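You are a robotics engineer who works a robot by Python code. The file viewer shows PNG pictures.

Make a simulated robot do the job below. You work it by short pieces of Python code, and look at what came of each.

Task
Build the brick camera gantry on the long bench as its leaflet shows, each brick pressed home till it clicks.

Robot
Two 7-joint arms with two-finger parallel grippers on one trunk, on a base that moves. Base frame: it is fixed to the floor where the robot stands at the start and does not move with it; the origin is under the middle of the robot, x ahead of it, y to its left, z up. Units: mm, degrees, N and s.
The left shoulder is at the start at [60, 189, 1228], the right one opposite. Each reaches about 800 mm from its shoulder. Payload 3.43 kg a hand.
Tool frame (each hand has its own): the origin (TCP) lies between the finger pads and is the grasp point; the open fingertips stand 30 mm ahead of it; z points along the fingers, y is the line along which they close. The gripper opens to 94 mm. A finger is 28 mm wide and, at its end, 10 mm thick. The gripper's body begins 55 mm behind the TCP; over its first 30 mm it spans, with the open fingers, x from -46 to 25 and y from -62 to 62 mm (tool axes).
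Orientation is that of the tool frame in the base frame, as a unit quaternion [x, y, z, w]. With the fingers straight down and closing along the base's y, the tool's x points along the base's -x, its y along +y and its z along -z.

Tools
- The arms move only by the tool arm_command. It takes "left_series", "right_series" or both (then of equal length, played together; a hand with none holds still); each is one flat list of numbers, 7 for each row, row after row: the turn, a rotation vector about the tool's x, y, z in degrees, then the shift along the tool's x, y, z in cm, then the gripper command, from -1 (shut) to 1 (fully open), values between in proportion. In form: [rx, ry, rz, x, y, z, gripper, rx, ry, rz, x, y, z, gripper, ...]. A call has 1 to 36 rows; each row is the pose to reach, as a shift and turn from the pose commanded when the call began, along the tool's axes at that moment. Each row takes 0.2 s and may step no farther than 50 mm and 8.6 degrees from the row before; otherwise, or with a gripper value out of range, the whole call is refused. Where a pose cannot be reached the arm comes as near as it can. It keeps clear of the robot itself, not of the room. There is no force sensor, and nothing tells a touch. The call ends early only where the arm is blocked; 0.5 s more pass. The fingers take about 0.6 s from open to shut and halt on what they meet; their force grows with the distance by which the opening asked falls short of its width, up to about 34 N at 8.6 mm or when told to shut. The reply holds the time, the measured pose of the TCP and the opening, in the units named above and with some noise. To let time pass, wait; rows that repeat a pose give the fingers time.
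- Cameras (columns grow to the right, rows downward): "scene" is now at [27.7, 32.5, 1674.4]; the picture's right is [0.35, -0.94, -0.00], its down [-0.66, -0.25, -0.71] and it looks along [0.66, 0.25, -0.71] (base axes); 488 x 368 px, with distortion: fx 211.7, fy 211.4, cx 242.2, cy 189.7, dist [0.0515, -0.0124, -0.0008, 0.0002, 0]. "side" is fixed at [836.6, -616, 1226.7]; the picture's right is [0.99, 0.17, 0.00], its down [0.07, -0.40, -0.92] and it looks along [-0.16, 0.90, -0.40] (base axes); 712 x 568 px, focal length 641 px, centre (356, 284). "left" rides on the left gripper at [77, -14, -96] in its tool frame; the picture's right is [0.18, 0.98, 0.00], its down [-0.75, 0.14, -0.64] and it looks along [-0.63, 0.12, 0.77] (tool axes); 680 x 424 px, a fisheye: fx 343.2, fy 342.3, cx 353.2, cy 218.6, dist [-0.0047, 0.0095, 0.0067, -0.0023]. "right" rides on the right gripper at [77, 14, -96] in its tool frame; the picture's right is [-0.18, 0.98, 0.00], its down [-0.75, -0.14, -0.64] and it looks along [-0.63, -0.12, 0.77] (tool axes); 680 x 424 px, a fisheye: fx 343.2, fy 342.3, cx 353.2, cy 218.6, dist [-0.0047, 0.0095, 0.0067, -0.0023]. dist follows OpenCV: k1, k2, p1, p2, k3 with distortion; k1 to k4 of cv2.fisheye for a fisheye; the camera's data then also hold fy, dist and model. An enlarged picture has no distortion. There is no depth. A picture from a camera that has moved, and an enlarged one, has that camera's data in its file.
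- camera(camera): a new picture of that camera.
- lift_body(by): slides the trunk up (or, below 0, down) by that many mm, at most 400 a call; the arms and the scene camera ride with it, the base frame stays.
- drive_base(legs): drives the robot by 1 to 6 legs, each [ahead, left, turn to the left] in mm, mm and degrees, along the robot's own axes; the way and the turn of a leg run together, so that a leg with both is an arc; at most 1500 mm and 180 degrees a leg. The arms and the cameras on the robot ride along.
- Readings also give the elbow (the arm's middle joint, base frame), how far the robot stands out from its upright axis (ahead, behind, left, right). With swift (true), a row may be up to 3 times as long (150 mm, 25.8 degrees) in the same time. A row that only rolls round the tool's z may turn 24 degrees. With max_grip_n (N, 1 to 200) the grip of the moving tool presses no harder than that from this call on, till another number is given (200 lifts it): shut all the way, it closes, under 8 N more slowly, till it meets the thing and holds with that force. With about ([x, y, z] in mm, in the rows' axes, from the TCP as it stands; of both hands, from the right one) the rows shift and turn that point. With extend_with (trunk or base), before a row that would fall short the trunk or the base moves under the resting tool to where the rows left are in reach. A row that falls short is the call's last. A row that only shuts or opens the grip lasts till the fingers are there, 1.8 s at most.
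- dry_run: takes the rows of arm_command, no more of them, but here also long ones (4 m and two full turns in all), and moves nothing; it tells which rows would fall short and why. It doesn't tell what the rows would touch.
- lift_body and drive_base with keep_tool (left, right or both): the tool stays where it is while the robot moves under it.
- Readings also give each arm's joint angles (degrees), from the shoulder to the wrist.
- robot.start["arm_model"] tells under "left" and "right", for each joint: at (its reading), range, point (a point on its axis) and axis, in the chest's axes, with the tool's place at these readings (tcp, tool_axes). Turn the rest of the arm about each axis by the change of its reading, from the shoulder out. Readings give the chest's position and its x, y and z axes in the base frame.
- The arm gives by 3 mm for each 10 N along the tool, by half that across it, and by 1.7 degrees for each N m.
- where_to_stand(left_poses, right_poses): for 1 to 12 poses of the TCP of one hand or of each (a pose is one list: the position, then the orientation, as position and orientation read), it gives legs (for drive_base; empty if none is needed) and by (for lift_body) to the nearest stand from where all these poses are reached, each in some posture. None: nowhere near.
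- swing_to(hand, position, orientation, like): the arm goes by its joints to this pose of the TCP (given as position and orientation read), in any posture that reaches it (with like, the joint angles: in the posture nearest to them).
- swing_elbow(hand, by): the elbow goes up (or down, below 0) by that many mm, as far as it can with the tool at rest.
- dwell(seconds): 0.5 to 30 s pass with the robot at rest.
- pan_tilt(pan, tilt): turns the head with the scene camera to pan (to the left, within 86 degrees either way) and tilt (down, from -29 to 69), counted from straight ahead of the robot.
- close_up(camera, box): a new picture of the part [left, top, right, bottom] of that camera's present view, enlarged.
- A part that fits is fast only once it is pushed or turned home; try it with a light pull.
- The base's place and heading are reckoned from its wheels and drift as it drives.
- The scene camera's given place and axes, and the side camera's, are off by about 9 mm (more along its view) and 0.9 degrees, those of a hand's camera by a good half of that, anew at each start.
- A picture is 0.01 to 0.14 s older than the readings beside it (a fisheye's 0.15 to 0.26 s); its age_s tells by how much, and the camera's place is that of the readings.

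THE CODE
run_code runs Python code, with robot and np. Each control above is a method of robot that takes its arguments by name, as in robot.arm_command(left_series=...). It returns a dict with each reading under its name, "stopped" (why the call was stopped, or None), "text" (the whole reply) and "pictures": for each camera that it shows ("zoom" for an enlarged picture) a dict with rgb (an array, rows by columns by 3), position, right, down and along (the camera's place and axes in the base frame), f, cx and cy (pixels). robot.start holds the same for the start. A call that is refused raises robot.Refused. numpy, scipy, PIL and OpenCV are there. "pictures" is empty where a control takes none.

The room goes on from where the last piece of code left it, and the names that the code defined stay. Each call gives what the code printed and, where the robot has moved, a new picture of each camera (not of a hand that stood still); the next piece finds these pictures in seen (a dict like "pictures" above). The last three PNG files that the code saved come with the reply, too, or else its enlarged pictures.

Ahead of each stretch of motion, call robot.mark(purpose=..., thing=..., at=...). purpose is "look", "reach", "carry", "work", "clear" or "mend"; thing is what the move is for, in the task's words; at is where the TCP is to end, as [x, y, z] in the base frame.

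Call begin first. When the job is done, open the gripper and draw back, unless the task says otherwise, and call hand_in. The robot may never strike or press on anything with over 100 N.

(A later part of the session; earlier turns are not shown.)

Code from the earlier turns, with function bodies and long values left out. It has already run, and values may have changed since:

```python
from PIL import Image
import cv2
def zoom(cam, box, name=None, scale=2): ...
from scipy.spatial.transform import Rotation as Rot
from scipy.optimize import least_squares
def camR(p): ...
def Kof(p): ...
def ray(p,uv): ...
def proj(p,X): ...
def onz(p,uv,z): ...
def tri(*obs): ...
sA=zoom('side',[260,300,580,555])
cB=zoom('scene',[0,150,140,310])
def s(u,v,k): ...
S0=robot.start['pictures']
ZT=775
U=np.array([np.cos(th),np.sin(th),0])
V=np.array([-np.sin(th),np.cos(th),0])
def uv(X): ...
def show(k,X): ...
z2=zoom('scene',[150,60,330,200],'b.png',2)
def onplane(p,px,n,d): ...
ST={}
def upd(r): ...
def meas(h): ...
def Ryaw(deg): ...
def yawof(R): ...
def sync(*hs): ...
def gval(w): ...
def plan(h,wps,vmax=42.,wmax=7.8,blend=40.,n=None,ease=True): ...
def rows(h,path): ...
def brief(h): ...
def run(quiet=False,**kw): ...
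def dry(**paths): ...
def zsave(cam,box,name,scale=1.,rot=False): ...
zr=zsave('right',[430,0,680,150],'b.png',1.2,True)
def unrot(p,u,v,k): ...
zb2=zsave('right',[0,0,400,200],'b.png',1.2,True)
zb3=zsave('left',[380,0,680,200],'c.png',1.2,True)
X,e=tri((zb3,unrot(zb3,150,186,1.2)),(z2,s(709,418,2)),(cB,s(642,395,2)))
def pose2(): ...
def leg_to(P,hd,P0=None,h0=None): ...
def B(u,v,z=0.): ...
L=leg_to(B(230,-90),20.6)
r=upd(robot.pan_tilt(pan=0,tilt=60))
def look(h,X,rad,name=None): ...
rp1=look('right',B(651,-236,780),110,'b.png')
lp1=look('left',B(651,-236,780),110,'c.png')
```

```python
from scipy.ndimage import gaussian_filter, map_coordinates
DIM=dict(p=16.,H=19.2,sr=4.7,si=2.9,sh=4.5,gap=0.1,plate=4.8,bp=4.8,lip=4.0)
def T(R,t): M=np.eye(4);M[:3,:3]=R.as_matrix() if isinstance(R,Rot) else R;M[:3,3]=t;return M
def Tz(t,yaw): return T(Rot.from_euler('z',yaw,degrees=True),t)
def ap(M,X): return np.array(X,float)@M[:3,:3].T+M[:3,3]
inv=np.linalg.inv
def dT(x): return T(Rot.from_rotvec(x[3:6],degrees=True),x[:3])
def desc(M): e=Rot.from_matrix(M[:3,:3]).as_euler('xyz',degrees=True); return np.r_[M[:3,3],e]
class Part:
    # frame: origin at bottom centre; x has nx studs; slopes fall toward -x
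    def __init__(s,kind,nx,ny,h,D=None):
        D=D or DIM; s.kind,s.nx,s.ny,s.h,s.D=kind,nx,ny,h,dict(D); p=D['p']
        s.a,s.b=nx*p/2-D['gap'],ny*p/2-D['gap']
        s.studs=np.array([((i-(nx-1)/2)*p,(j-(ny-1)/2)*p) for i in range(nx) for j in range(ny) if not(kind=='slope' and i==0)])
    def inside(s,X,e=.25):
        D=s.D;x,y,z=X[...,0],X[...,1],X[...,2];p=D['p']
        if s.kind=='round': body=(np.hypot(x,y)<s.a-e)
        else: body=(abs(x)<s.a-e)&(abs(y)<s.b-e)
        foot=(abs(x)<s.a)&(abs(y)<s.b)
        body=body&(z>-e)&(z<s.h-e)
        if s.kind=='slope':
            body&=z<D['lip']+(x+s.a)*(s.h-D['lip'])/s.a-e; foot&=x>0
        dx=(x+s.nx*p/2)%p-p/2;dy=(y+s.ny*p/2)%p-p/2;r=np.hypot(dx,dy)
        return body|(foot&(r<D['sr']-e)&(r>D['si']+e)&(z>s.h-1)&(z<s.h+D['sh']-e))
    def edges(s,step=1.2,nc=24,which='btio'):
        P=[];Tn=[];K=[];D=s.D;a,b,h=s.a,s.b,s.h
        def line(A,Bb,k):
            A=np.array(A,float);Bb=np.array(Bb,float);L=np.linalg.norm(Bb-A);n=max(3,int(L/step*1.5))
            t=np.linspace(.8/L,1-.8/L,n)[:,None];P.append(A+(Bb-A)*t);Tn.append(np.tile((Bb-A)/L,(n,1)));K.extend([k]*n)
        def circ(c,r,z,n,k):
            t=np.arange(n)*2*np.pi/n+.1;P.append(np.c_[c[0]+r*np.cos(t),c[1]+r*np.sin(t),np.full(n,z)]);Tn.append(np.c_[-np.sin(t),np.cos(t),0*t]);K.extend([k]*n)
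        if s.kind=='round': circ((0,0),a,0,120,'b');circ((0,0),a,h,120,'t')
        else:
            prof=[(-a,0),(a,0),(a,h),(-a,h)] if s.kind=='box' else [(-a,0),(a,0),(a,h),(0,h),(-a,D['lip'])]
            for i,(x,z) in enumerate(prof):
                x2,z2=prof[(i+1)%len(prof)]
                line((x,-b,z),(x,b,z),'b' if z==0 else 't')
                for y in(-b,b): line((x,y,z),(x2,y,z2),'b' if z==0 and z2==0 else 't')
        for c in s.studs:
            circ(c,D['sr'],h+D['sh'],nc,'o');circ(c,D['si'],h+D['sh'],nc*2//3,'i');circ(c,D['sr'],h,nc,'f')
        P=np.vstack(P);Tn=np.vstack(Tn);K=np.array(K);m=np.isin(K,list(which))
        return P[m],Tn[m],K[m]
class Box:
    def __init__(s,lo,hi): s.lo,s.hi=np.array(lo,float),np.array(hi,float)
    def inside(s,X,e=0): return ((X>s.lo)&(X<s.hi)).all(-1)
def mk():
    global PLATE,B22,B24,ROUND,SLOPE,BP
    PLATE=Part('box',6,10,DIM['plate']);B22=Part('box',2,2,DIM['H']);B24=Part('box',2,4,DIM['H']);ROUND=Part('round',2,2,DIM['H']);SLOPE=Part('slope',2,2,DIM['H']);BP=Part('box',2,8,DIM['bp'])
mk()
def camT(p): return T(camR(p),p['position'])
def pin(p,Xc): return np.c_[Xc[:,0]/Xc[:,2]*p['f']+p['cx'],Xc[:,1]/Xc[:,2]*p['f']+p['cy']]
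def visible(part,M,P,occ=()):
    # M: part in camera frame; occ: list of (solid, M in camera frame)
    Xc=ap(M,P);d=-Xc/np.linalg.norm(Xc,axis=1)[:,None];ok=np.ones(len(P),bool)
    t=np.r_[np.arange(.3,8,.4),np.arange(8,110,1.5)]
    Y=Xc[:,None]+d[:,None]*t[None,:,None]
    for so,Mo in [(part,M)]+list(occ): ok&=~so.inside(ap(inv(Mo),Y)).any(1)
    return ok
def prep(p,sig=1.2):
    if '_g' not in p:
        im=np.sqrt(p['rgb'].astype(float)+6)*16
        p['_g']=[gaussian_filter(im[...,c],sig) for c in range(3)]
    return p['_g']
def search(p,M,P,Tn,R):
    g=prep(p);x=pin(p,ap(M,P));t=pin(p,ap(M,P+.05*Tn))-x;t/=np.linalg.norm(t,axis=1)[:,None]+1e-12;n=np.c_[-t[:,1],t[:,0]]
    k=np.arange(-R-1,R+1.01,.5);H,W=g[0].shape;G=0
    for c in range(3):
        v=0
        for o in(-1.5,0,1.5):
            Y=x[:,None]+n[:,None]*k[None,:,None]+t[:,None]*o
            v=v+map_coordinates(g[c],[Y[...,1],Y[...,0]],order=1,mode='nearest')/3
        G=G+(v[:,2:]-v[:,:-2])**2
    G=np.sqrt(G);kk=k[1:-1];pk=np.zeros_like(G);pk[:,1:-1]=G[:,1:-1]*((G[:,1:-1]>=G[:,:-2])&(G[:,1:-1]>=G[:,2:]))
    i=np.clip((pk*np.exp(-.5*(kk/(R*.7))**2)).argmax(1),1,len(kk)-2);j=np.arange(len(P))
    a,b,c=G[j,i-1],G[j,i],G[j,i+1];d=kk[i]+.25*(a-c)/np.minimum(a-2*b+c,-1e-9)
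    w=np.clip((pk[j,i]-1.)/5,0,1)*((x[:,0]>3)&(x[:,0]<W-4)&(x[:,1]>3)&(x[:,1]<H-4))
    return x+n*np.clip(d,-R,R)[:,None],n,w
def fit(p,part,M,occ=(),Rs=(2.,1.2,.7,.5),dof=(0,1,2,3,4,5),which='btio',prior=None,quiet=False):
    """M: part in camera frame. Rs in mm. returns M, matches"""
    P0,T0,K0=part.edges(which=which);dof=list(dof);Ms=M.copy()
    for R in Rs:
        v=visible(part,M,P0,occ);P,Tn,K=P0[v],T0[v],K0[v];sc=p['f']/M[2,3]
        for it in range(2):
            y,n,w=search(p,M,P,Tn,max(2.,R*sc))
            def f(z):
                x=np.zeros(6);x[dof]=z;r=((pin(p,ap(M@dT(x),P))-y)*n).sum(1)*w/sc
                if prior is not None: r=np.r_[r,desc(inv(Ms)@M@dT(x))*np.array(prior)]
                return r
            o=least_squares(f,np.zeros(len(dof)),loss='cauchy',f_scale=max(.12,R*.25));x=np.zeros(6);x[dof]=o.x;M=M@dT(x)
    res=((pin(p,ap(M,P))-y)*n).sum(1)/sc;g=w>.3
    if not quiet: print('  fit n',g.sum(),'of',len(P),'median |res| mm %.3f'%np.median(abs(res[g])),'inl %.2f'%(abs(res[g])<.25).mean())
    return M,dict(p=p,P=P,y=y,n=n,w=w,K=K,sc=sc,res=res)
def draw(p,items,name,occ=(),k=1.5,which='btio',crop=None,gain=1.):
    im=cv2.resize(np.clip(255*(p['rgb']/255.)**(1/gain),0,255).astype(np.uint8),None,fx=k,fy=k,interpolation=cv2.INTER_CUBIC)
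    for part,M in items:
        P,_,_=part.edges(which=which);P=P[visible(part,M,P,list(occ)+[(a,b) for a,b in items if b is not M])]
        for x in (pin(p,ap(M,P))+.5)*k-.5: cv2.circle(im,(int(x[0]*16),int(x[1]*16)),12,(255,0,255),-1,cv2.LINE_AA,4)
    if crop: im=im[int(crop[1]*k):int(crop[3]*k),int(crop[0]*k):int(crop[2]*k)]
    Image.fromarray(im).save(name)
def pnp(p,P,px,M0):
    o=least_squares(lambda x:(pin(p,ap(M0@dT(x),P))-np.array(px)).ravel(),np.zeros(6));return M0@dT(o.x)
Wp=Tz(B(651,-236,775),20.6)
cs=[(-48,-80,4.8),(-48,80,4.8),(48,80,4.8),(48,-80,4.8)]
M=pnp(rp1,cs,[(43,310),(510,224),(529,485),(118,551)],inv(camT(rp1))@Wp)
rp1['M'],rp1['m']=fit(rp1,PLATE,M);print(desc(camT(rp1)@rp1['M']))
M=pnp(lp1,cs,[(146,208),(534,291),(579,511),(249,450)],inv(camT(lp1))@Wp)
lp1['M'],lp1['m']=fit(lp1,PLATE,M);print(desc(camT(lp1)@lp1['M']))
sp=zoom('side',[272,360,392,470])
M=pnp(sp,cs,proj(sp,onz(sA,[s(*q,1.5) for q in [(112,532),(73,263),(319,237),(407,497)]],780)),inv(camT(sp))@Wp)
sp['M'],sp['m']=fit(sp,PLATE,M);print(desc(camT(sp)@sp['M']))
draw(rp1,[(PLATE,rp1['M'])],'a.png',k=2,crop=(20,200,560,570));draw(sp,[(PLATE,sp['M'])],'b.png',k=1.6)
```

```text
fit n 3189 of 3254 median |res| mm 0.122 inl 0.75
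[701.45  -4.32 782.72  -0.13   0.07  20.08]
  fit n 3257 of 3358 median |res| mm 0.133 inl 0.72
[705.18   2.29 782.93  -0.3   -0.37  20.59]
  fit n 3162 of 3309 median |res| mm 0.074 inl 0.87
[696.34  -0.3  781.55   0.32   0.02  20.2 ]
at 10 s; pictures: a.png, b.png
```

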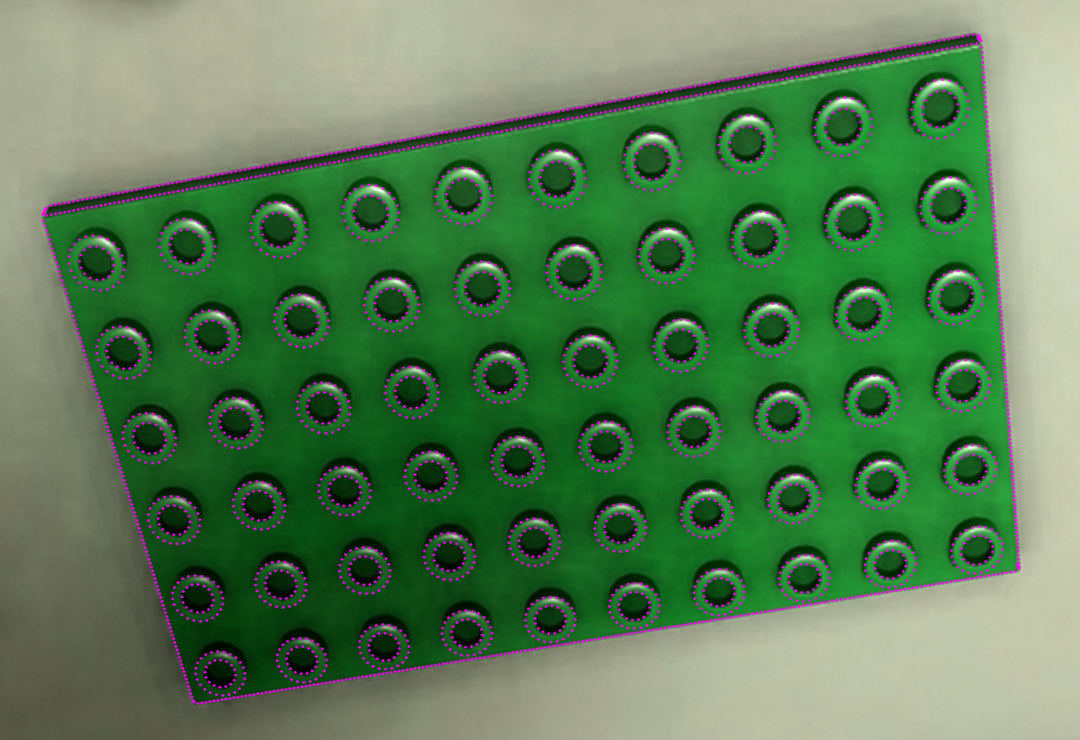

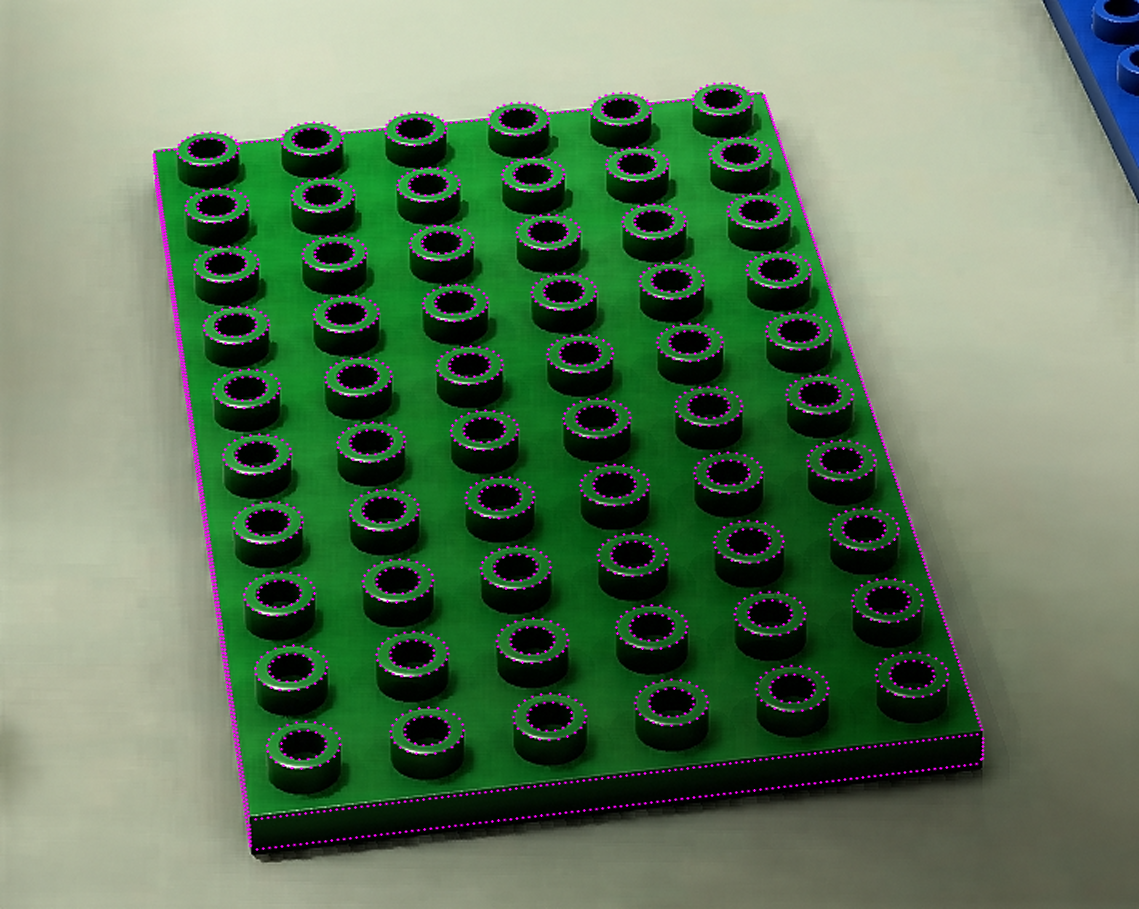

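```python
def fields(part,P,K):
    F={};z=np.zeros_like(P);p=part.D['p']
    f=z.copy();f[P[:,2]<.01,2]=-1;F['h']=f
    f=z.copy();f[np.isin(K,['o','i']),2]=1;F['sh']=f
    d=np.c_[(P[:,0]+part.nx*p/2)%p-p/2,(P[:,1]+part.ny*p/2)%p-p/2,0*P[:,0]];d/=np.linalg.norm(d,axis=1)[:,None]+1e-9
    F['sr']=d*np.isin(K,['o','f'])[:,None];F['si']=d*(K=='i')[:,None]
    f=z.copy();m=np.isin(K,['b','t'])
    if part.kind=='round': f[:,:2]=-P[:,:2]/part.a*m[:,None]
    else: f[:,0]=-np.sign(P[:,0])*(abs(P[:,0])>part.a-.01)*m;f[:,1]=-np.sign(P[:,1])*(abs(P[:,1])>part.b-.01)*m
    F['gap']=f;return F
def fitdims(p,part,M,R=1.):
    P,Tn,K=part.edges(which='btiof');v=visible(part,M,P);P,Tn,K=P[v],Tn[v],K[v];F=fields(part,P,K);ks=list(F);sc=p['f']/M[2,3];z=np.zeros(6+len(ks))
    PP=lambda z:P+sum(F[k]*z[6+i] for i,k in enumerate(ks))
    for R in (R,R*.7,.5,.4):
        y,n,w=search(p,M@dT(z),PP(z),Tn,max(2,R*sc))
        z=least_squares(lambda z:((pin(p,ap(M@dT(z),PP(z)))-y)*n).sum(1)*w/sc,z,loss='cauchy',f_scale=.15).x
    print({k:round(float(z[6+i]),2) for i,k in enumerate(ks)},z[:6]);return M@dT(z)
fitdims(sp,PLATE,sp['M'],1.5)
Ws=camT(sp)@sp['M']  # plate in side's base frame
def sidefit(part,px,yaw,rad,name=None):
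    X=onz(seen['side'],px,Ws[2,3]+part.h);p=look('side',X-[0,0,5],rad);best=None
    for dy in (-12,0,12):
        W=Ws@Tz(ap(inv(Ws),X)*[1,1,0],yaw+dy)
        M,m=fit(p,part,inv(camT(p))@W,Rs=(5,3,2,1.2,.7,.5),dof=(0,1,5),quiet=True);sc=((abs(m['res'])<.3)*m['w']).mean()
        if best is None or sc>best[0]:best=(sc,M,m)
    p['M']=best[1];Q=inv(Ws)@camT(p)@best[1];print(desc(Q),'score %.2f'%best[0])
    if name: draw(p,[(part,p['M'])],name,k=1.2,gain=1.5)
    return p,Q
REL={}
pb,REL['blue']=sidefit(B22,(458,505),-10,32,'a.png')
pr,REL['round']=sidefit(ROUND,(533,483),-18,32,'b.png')
p24,REL['red24']=sidefit(B24,(521,408),13,48,'c.png')
fitdims(pb,B22,pb['M']);fitdims(pr,ROUND,pr['M']);fitdims(p24,B24,p24['M'])
```

```text
{'h': 1.45, 'sh': -0.35, 'sr': -0.11, 'si': -0.01, 'gap': 0.16} [-0.18 -1.23  1.19 -0.07  0.02  0.  ]
[  94.38 -192.63    0.     -0.      0.    -14.58] score 0.84
[ 175.81 -177.06    0.      0.      0.    -14.65] score 0.91
[215.38 -57.84   0.    -0.     0.    11.35] score 0.74
{'h': 0.41, 'sh': -0.34, 'sr': -0.06, 'si': 0.04, 'gap': 0.21} [-0.22 -0.84  0.96 -0.28  0.02  0.01]
{'h': 0.11, 'sh': -0.14, 'sr': -0.11, 'si': 0.05, 'gap': 0.19} [ 0.32  0.99 -0.79 -0.02 -0.09 -0.1 ]
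{'h': -0.33, 'sh': -0.29, 'sr': -0.11, 'si': -0.0, 'gap': 0.18} [ 0.87  1.09 -0.7  -0.1  -0.09  0.05]
at 10 s; pictures: a.png, b.png, c.png
```

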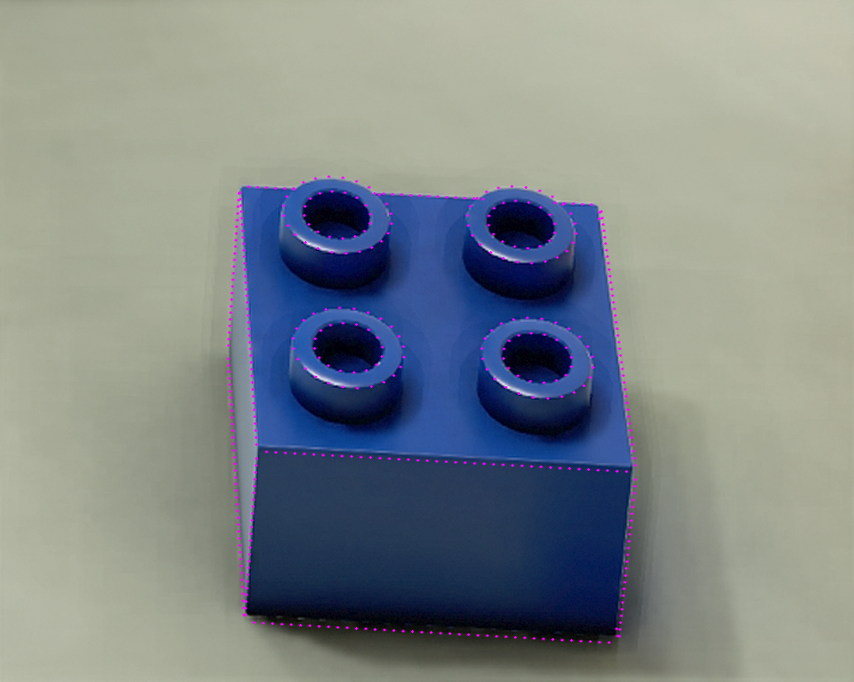

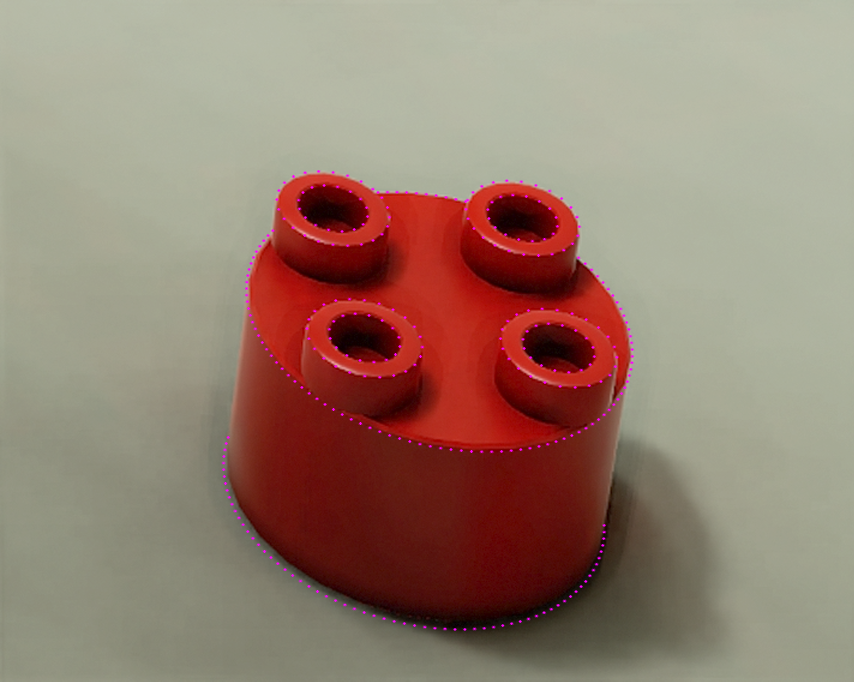

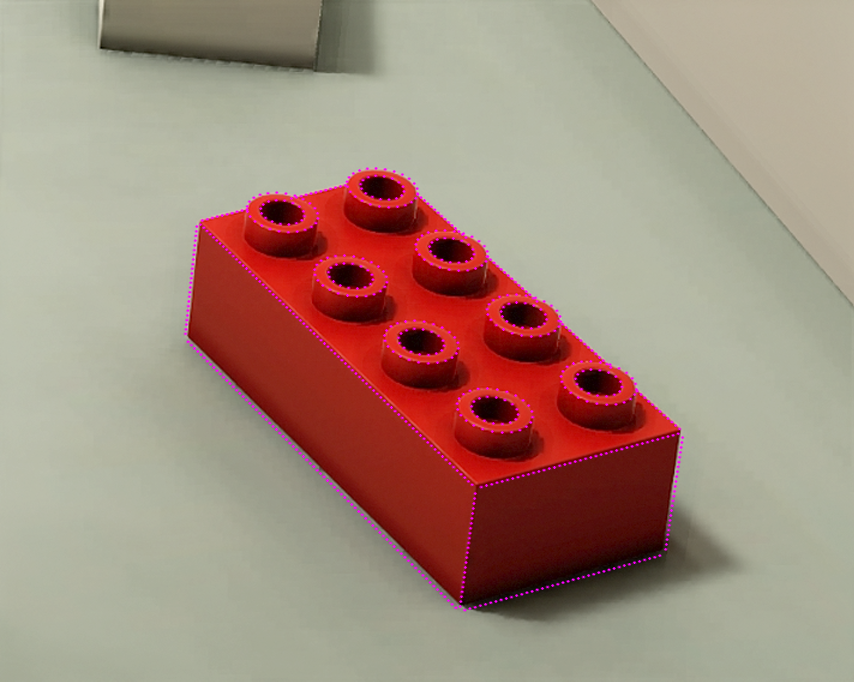

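```python
DIM.update(sr=4.6,sh=4.2,gap=.28,plate=6.3,bp=6.3);mk()
for p in (sp,rp1,lp1):
    p['M'],p['m']=fit(p,PLATE,p['M']@Tz([0,0,-1.3],0),which='btiof');print(desc(camT(p)@p['M']))
fitdims(sp,PLATE,sp['M'],.7)
Ws=camT(sp)@sp['M']
pb,REL['blue']=sidefit(B22,(458,505),-14,32)
pr,REL['round']=sidefit(ROUND,(533,483),-14,32)
p24,REL['red24']=sidefit(B24,(521,408),11,48)
pw,REL['whiteA']=sidefit(B22,(496,359),-20,40)
pbp,REL['bp']=sidefit(BP,(408,367),0,80,'a.png')
fitdims(pbp,BP,pbp['M'],2)
pk,REL['blackA']=sidefit(B24,(425,277),15,50,'b.png')
po,REL['orangeA']=sidefit(SLOPE,(398,243),90,50,'c.png')
```

```text
fit n 4155 of 4198 median |res| mm 0.057 inl 0.92
[696.62  -1.61 781.27   0.24   0.03  20.2 ]
  fit n 4040 of 4115 median |res| mm 0.103 inl 0.85
[701.3   -4.3  781.82  -0.23   0.03  20.06]
  fit n 4121 of 4241 median |res| mm 0.136 inl 0.73
[704.98   2.57 782.21  -0.23  -0.4   20.62]
{'h': -0.05, 'sh': -0.05, 'sr': -0.01, 'si': -0.01, 'gap': -0.02} [ 0.01  0.1  -0.04  0.01  0.    0.  ]
[  94.56 -191.01    0.     -0.      0.    -14.58] score 0.94
[ 176.13 -175.53    0.      0.      0.    -14.7 ] score 0.94
[215.87 -55.85   0.    -0.     0.    11.4 ] score 0.96
[228.78  53.08   0.    -0.     0.   -20.75] score 0.96
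[115.87  79.86   0.    -0.     0.     0.73] score 0.96
{'h': -0.09, 'sh': 0.01, 'sr': -0.02, 'si': -0.08, 'gap': -0.03} [ 0.64  2.22 -1.39  0.11 -0.05  0.05]
[213.   331.07   0.    -0.     0.    18.13] score 0.86
[207.79 496.72   0.     0.     0.    92.63] score 0.81
at 10 s; pictures: a.png, b.png, c.png
```

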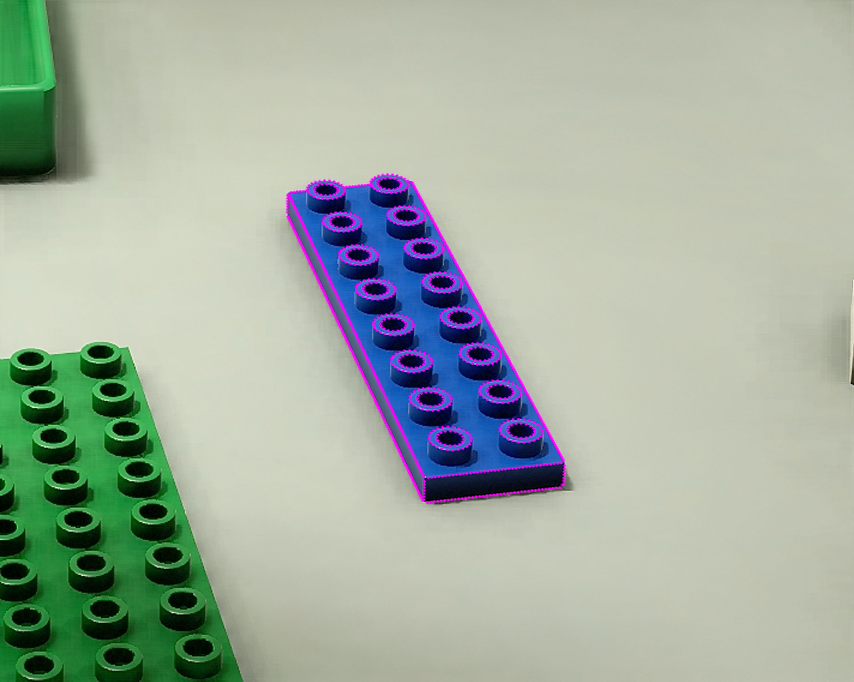

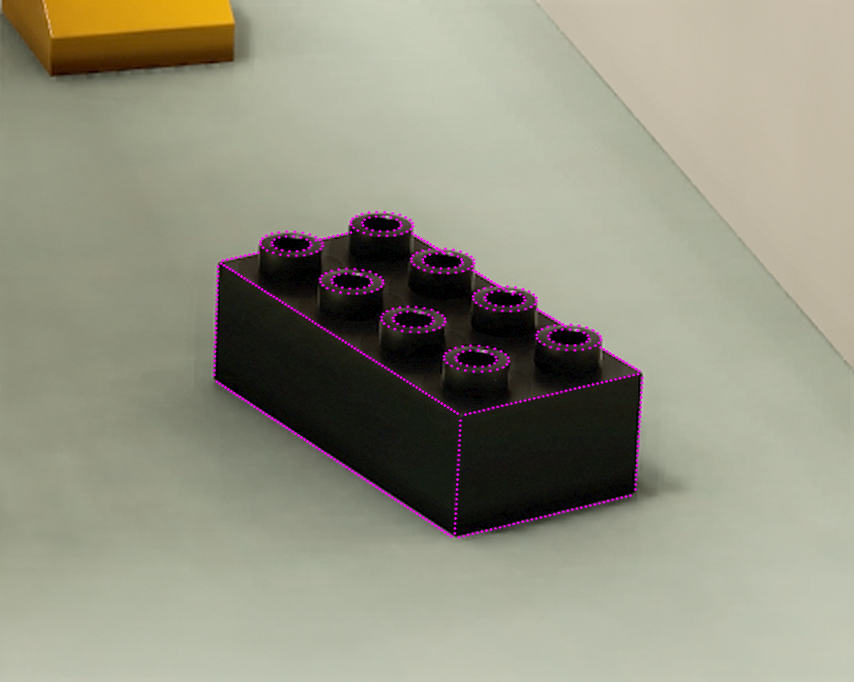

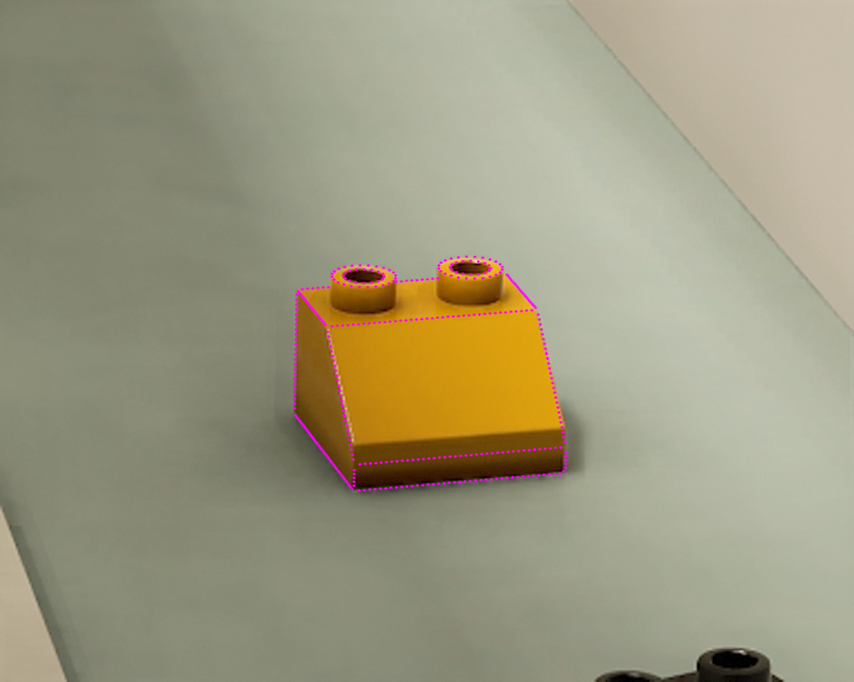

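```python
DIM.update(lip=6.8);mk()
fr=zoom('right',[180,100,560,330],'a.png',1.5)
fs=zoom('side',[140,0,290,170],'b.png',1.2)
robot.mark(purpose='reach',thing='red round brick',at=list(B(695,-224,1126)))
r=upd(robot.drive_base(legs=[[145,0,0]])); sync(); print(r['text'])
show('robot',pose2()[0])
```

```text
time: 12.3
left_position: [683.8, 364.0, 1153.9]
left_orientation: [-0.181, 0.983, 0.0, -0.001]
left_width: 94.0
left_joint angles: [0.0, 27.1, 13.4, 117.5, 0.1, 22.0, -0.1]
left_elbow: [556.2, 314.0, 1599.3]
right_position: [730.8, 34.2, 1125.4]
right_orientation: [-0.181, 0.983, 0.0, -0.001]
right_width: 94.2
right_joint angles: [-11.6, 17.3, 29.4, 123.6, -0.1, 9.7, 11.7]
right_elbow: [661.4, -7.5, 1593.7]
trunk travel left (down, up): [-930.0, 60.0]
robot x, y, heading: [380.4, 43.6, 21.2]
stands out: [444.0, 261.0, 255.0, 266.0]
chest position: [383.3, 44.9, 1358.0]
chest axes: [[0.934, 0.3573, -0.0022], [-0.3573, 0.934, -0.0002], [0.002, 0.001, 1.0]]
head pan, tilt: [0.1, 59.9]
robot                    [380.  44.   0.]  uv [371. -93.   0.]
at 12 s; pictures: scene, right, left, side, a.png, b.png
```

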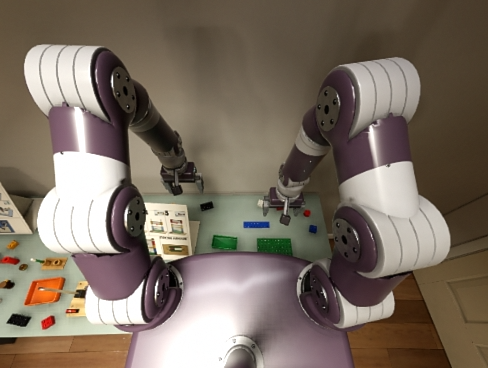

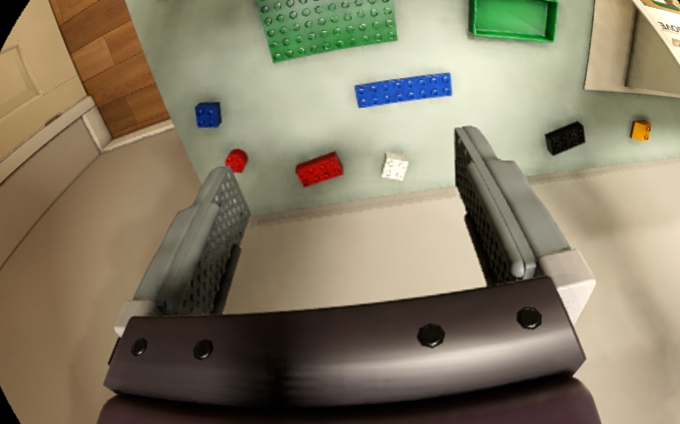

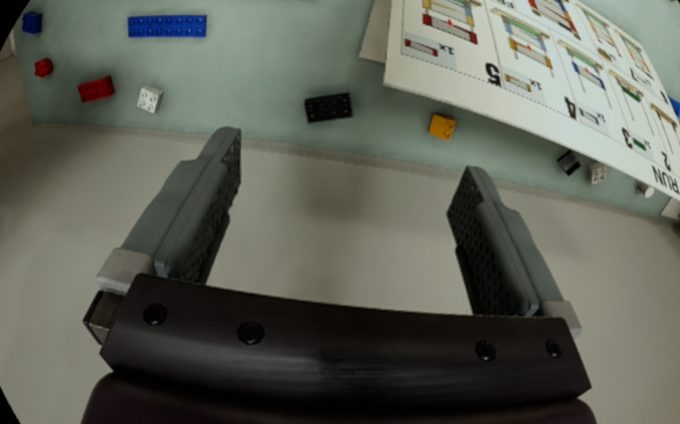

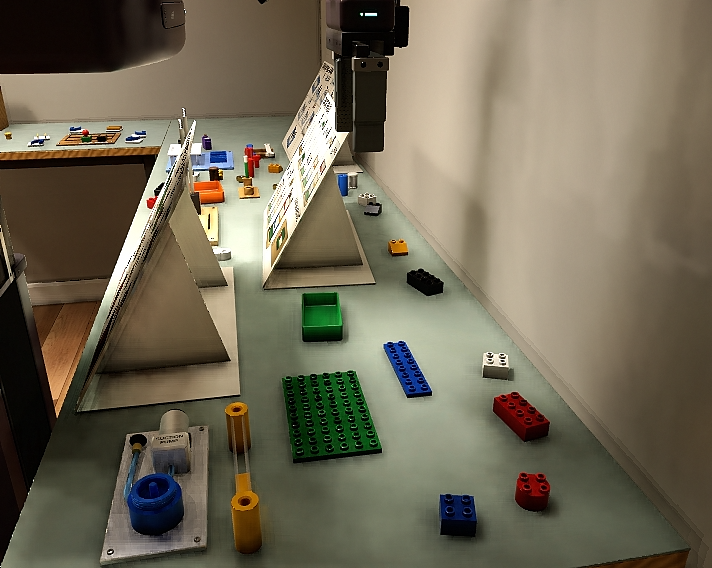

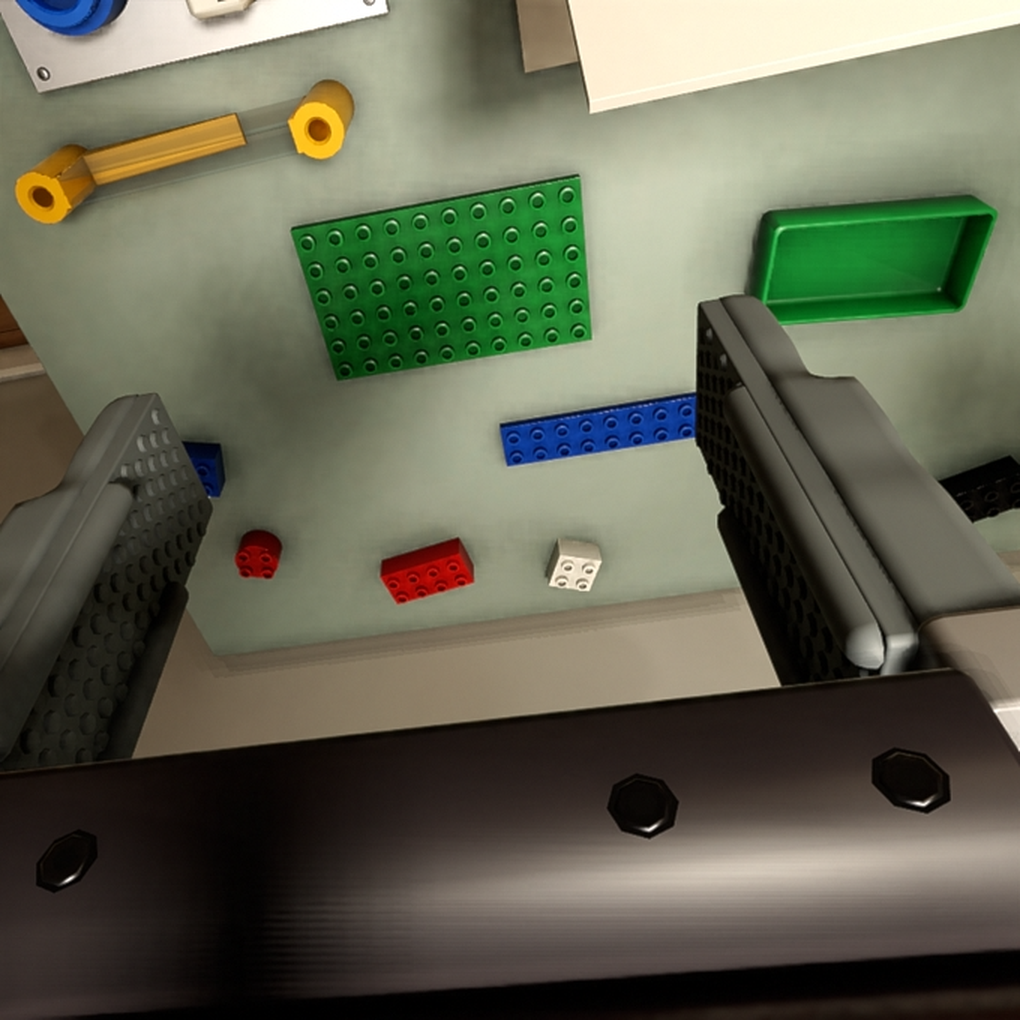

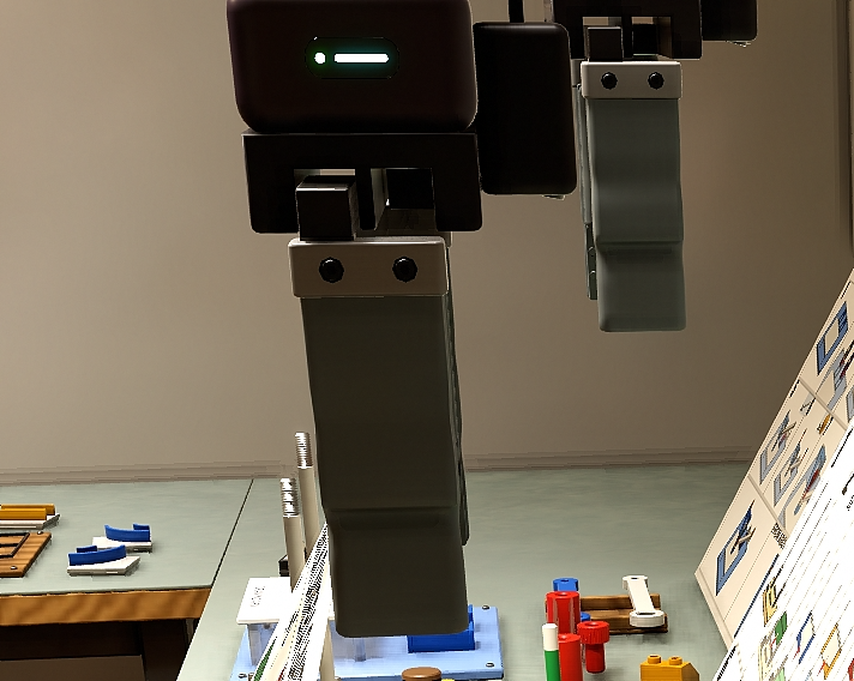

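```python
for vv in (-193,-93,7): show('column',onplane(seen['side'],(24,262),V,vv)); show('column',onplane(seen['side'],(50,430),V,vv))
def toolT(p): return T(p['tool'][1],p['tool'][0])
def fingerpics(h,w):
    Tt=T(meas(h)[1],meas(h)[0]);o=[]
    for sg in(-1,1): o.append(look(h,ap(Tt,[0,sg*(w/2+3),22]),26))
    return o
FR=fingerpics('right',94.2);FL=fingerpics('left',94.)
def sbs(ps,name,gain=1.6):
    im=np.hstack([np.clip(255*(p['rgb']/255.)**(1/gain),0,255).astype(np.uint8) for p in ps]);Image.fromarray(im).save(name)
sbs(FR,'a.png');sbs(FL,'b.png')
for p in FR+FL: print(desc(inv(toolT(p))@camT(p)),p['f'])
```

```text
column                   [388. -60. 977.]  uv [ 342. -193.  977.]
column                   [376. -65. 765.]  uv [ 329. -193.  765.]
column                   [321.  21. 941.]  uv [308. -93. 941.]
column                   [308.  16. 697.]  uv [294. -93. 697.]
column                   [255. 103. 904.]  uv [275.   7. 904.]
column                   [240.  98. 629.]  uv [259.   7. 629.]
[ 77.67  14.37 -98.44 -39.91  -0.01 100.53] 1774.0
[ 77.67  14.37 -98.44 -39.91  -0.01 100.53] 1583.8
[ 76.08 -13.74 -97.46 -39.94  -0.01  79.37] 1557.8
[ 76.08 -13.74 -97.46 -39.94  -0.01  79.37] 1755.5
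at 12 s; pictures: a.png, b.png
```

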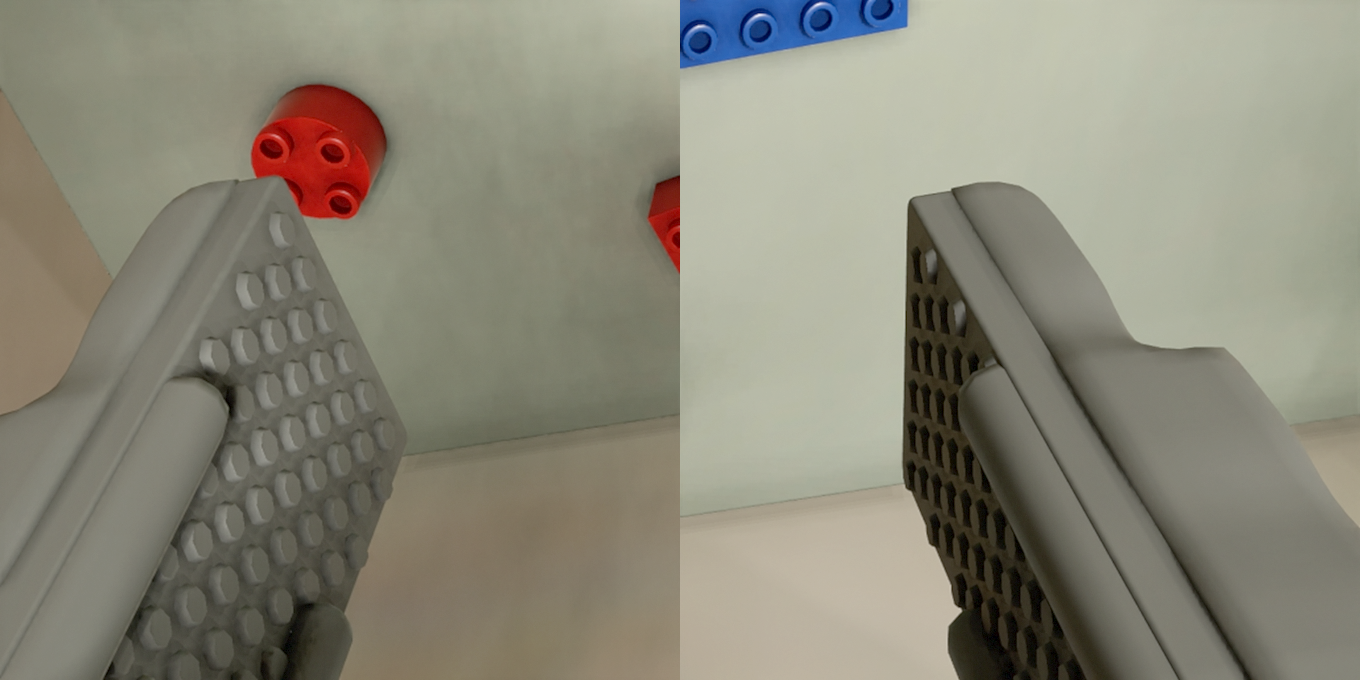

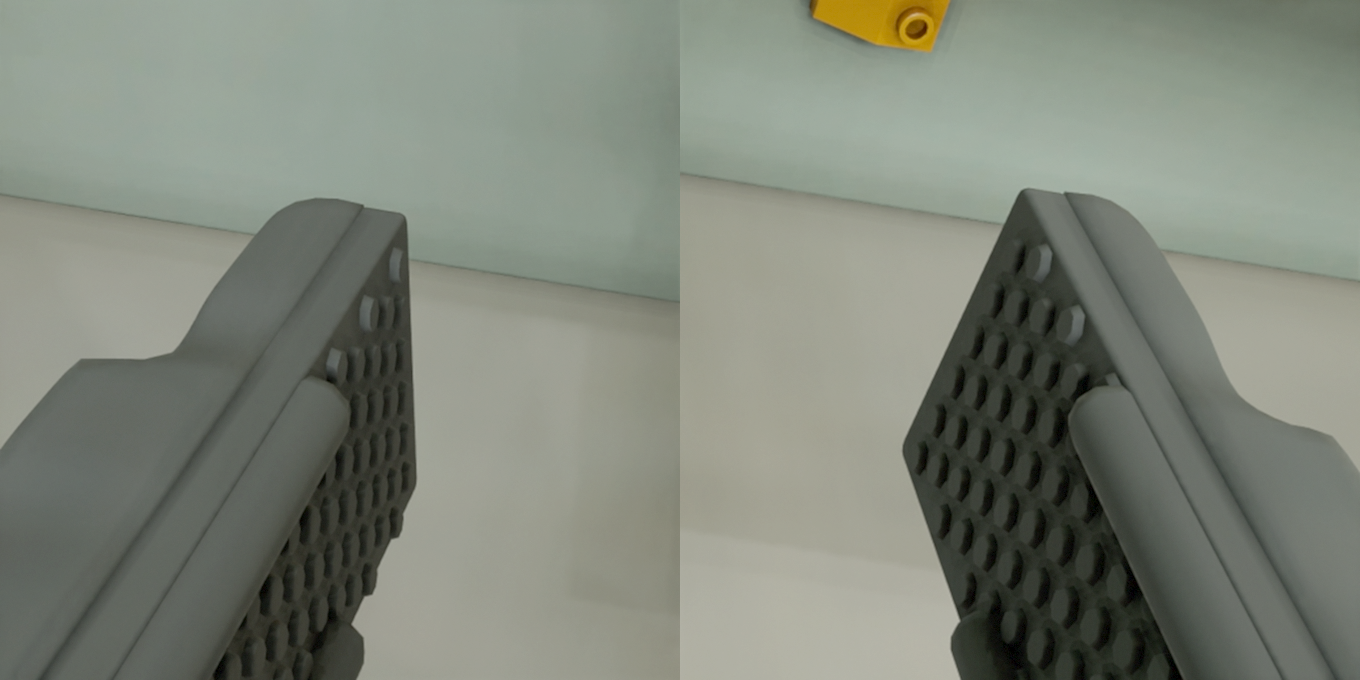

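```python
def mount(h):
    sg=1 if h=='right' else -1
    return T(Rot.from_euler('xyz',[-39.93,0,90+sg*10.56],degrees=True),[77,14*sg,-96])
for h in('left','right'):
    print(desc(inv(T(Rot.from_quat(robot.start[h+'_orientation']),robot.start[h+'_position']))@camT(S0[h])))
for i in range(4):
    p=robot.camera(camera='right')['pictures']['right'];print(desc(camT(p)),desc(camT(p)@inv(mount('right'))))
X0={h:mount(h) for h in('left','right')}
FC={'right':[(FR[0],(280,177),(1,-1)),(FR[0],(406,440),(-1,-1)),(FR[1],(230,198),(1,1)),(FR[1],(224,480),(-1,1))],
    'left':[(FL[0],(404,213),(1,-1)),(FL[0],(416,486),(-1,-1)),(FL[1],(344,188),(1,1)),(FL[1],(223,450),(-1,1))]}
def fres(h,X,a,dy):
    return np.concatenate([(pin(p,ap(inv(X),[[sx*a,sy*(47+dy),29.7]]))[0]-px)*150/p['f'] for p,px,(sx,sy) in FC[h]])
for h in FC:
    o=least_squares(lambda z:np.r_[fres(h,X0[h]@dT(z),z[6],z[7])/.15,z[:3]/4,z[3:6]/.4,z[7]/.5],np.r_[np.zeros(6),13,0])
    print(h,o.x,desc(X0[h]@dT(o.x)),fres(h,X0[h]@dT(o.x),*o.x[6:]))
```

```text
[ 75.   -12.89 -96.57 -39.92   0.23  79.42]
[ 76.57  13.25 -96.75 -40.1   -0.02 100.75]
[ 653.3    20.   1224.    140.2     0.01  100.33] [ 730.02   34.32 1127.82  179.99   -0.13 -159.11]
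[ 653.3    20.   1224.    140.2     0.01  100.33] [ 730.02   34.32 1127.82  179.99   -0.13 -159.11]
[ 653.3    20.   1224.    140.2     0.01  100.33] [ 730.02   34.32 1127.82  179.99   -0.13 -159.11]
[ 653.3    20.   1224.    140.2     0.01  100.33] [ 730.02   34.32 1127.82  179.99   -0.13 -159.11]
right [ 4.32 -1.53  4.39  0.15  0.05 -0.33 13.69  0.21] [ 74.59  17.95 -91.65 -39.78  -0.17 100.27] [-0.14 -0.16  0.17  0.17 -0.03  0.2   0.03 -0.21]
left [ 0.41 -1.56  4.76  0.1  -0.11  0.06 13.6   0.23] [ 75.25 -13.25 -91.35 -39.83  -0.05  79.56] [ 0.04  0.05 -0.04 -0.04  0.07 -0.03 -0.08  0.01]
at 12 s; pictures: none, as the robot has not moved
```

```python
for i in range(3):
    r=upd(robot.dwell(seconds=0.5))
    for h in('left','right'):
        p=robot.camera(camera=h)['pictures'][h]
        print(ST['time'],h,meas(h)[0],'cam->',desc(camT(p)@inv(X0[h])),'mount',desc(inv(T(meas(h)[1],meas(h)[0]))@camT(p))[:3])
    print(ST['chest position'],ST['robot x, y, heading'],ST['chest axes'][0])
```

```text
12.8 left [ 683.8  364.  1153.7] cam-> [ 684.71  364.64 1155.14  179.99   -0.12 -159.06] mount [ 76.08 -13.78 -97.31]
12.8 right [ 730.9   34.3 1125.3] cam-> [ 730.21   34.42 1127.71  179.99   -0.14 -159.1 ] mount [ 77.58  14.34 -98.44]
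[382.9, 44.7, 1358.0] [380.3, 43.5, 21.2] [0.934, 0.3573, -0.002]
13.3 left [ 684.1  363.9 1154.9] cam-> [ 684.54  364.82 1154.72 -179.93   -0.05 -159.01] mount [ 76.34 -13.32 -95.75]
13.3 right [ 729.9   34.3 1126. ] cam-> [ 729.56   34.15 1127.86  179.99   -0.1  -159.09] mount [ 77.21  13.91 -98.  ]
[381.9, 45.9, 1358.0] [380.3, 43.5, 21.2] [0.934, 0.3573, -0.0014]
13.8 left [ 684.   363.8 1155. ] cam-> [ 684.46  364.83 1154.74 -179.94   -0.04 -159.01] mount [ 76.3  -13.22 -95.65]
13.8 right [ 729.8   34.2 1126. ] cam-> [ 730.49   34.   1127.35 -179.92   -0.05 -159.05] mount [ 76.37  13.59 -97.4 ]
[381.8, 45.9, 1358.0] [380.3, 43.5, 21.2] [0.934, 0.3573, -0.0014]
at 14 s; pictures: scene, side
```

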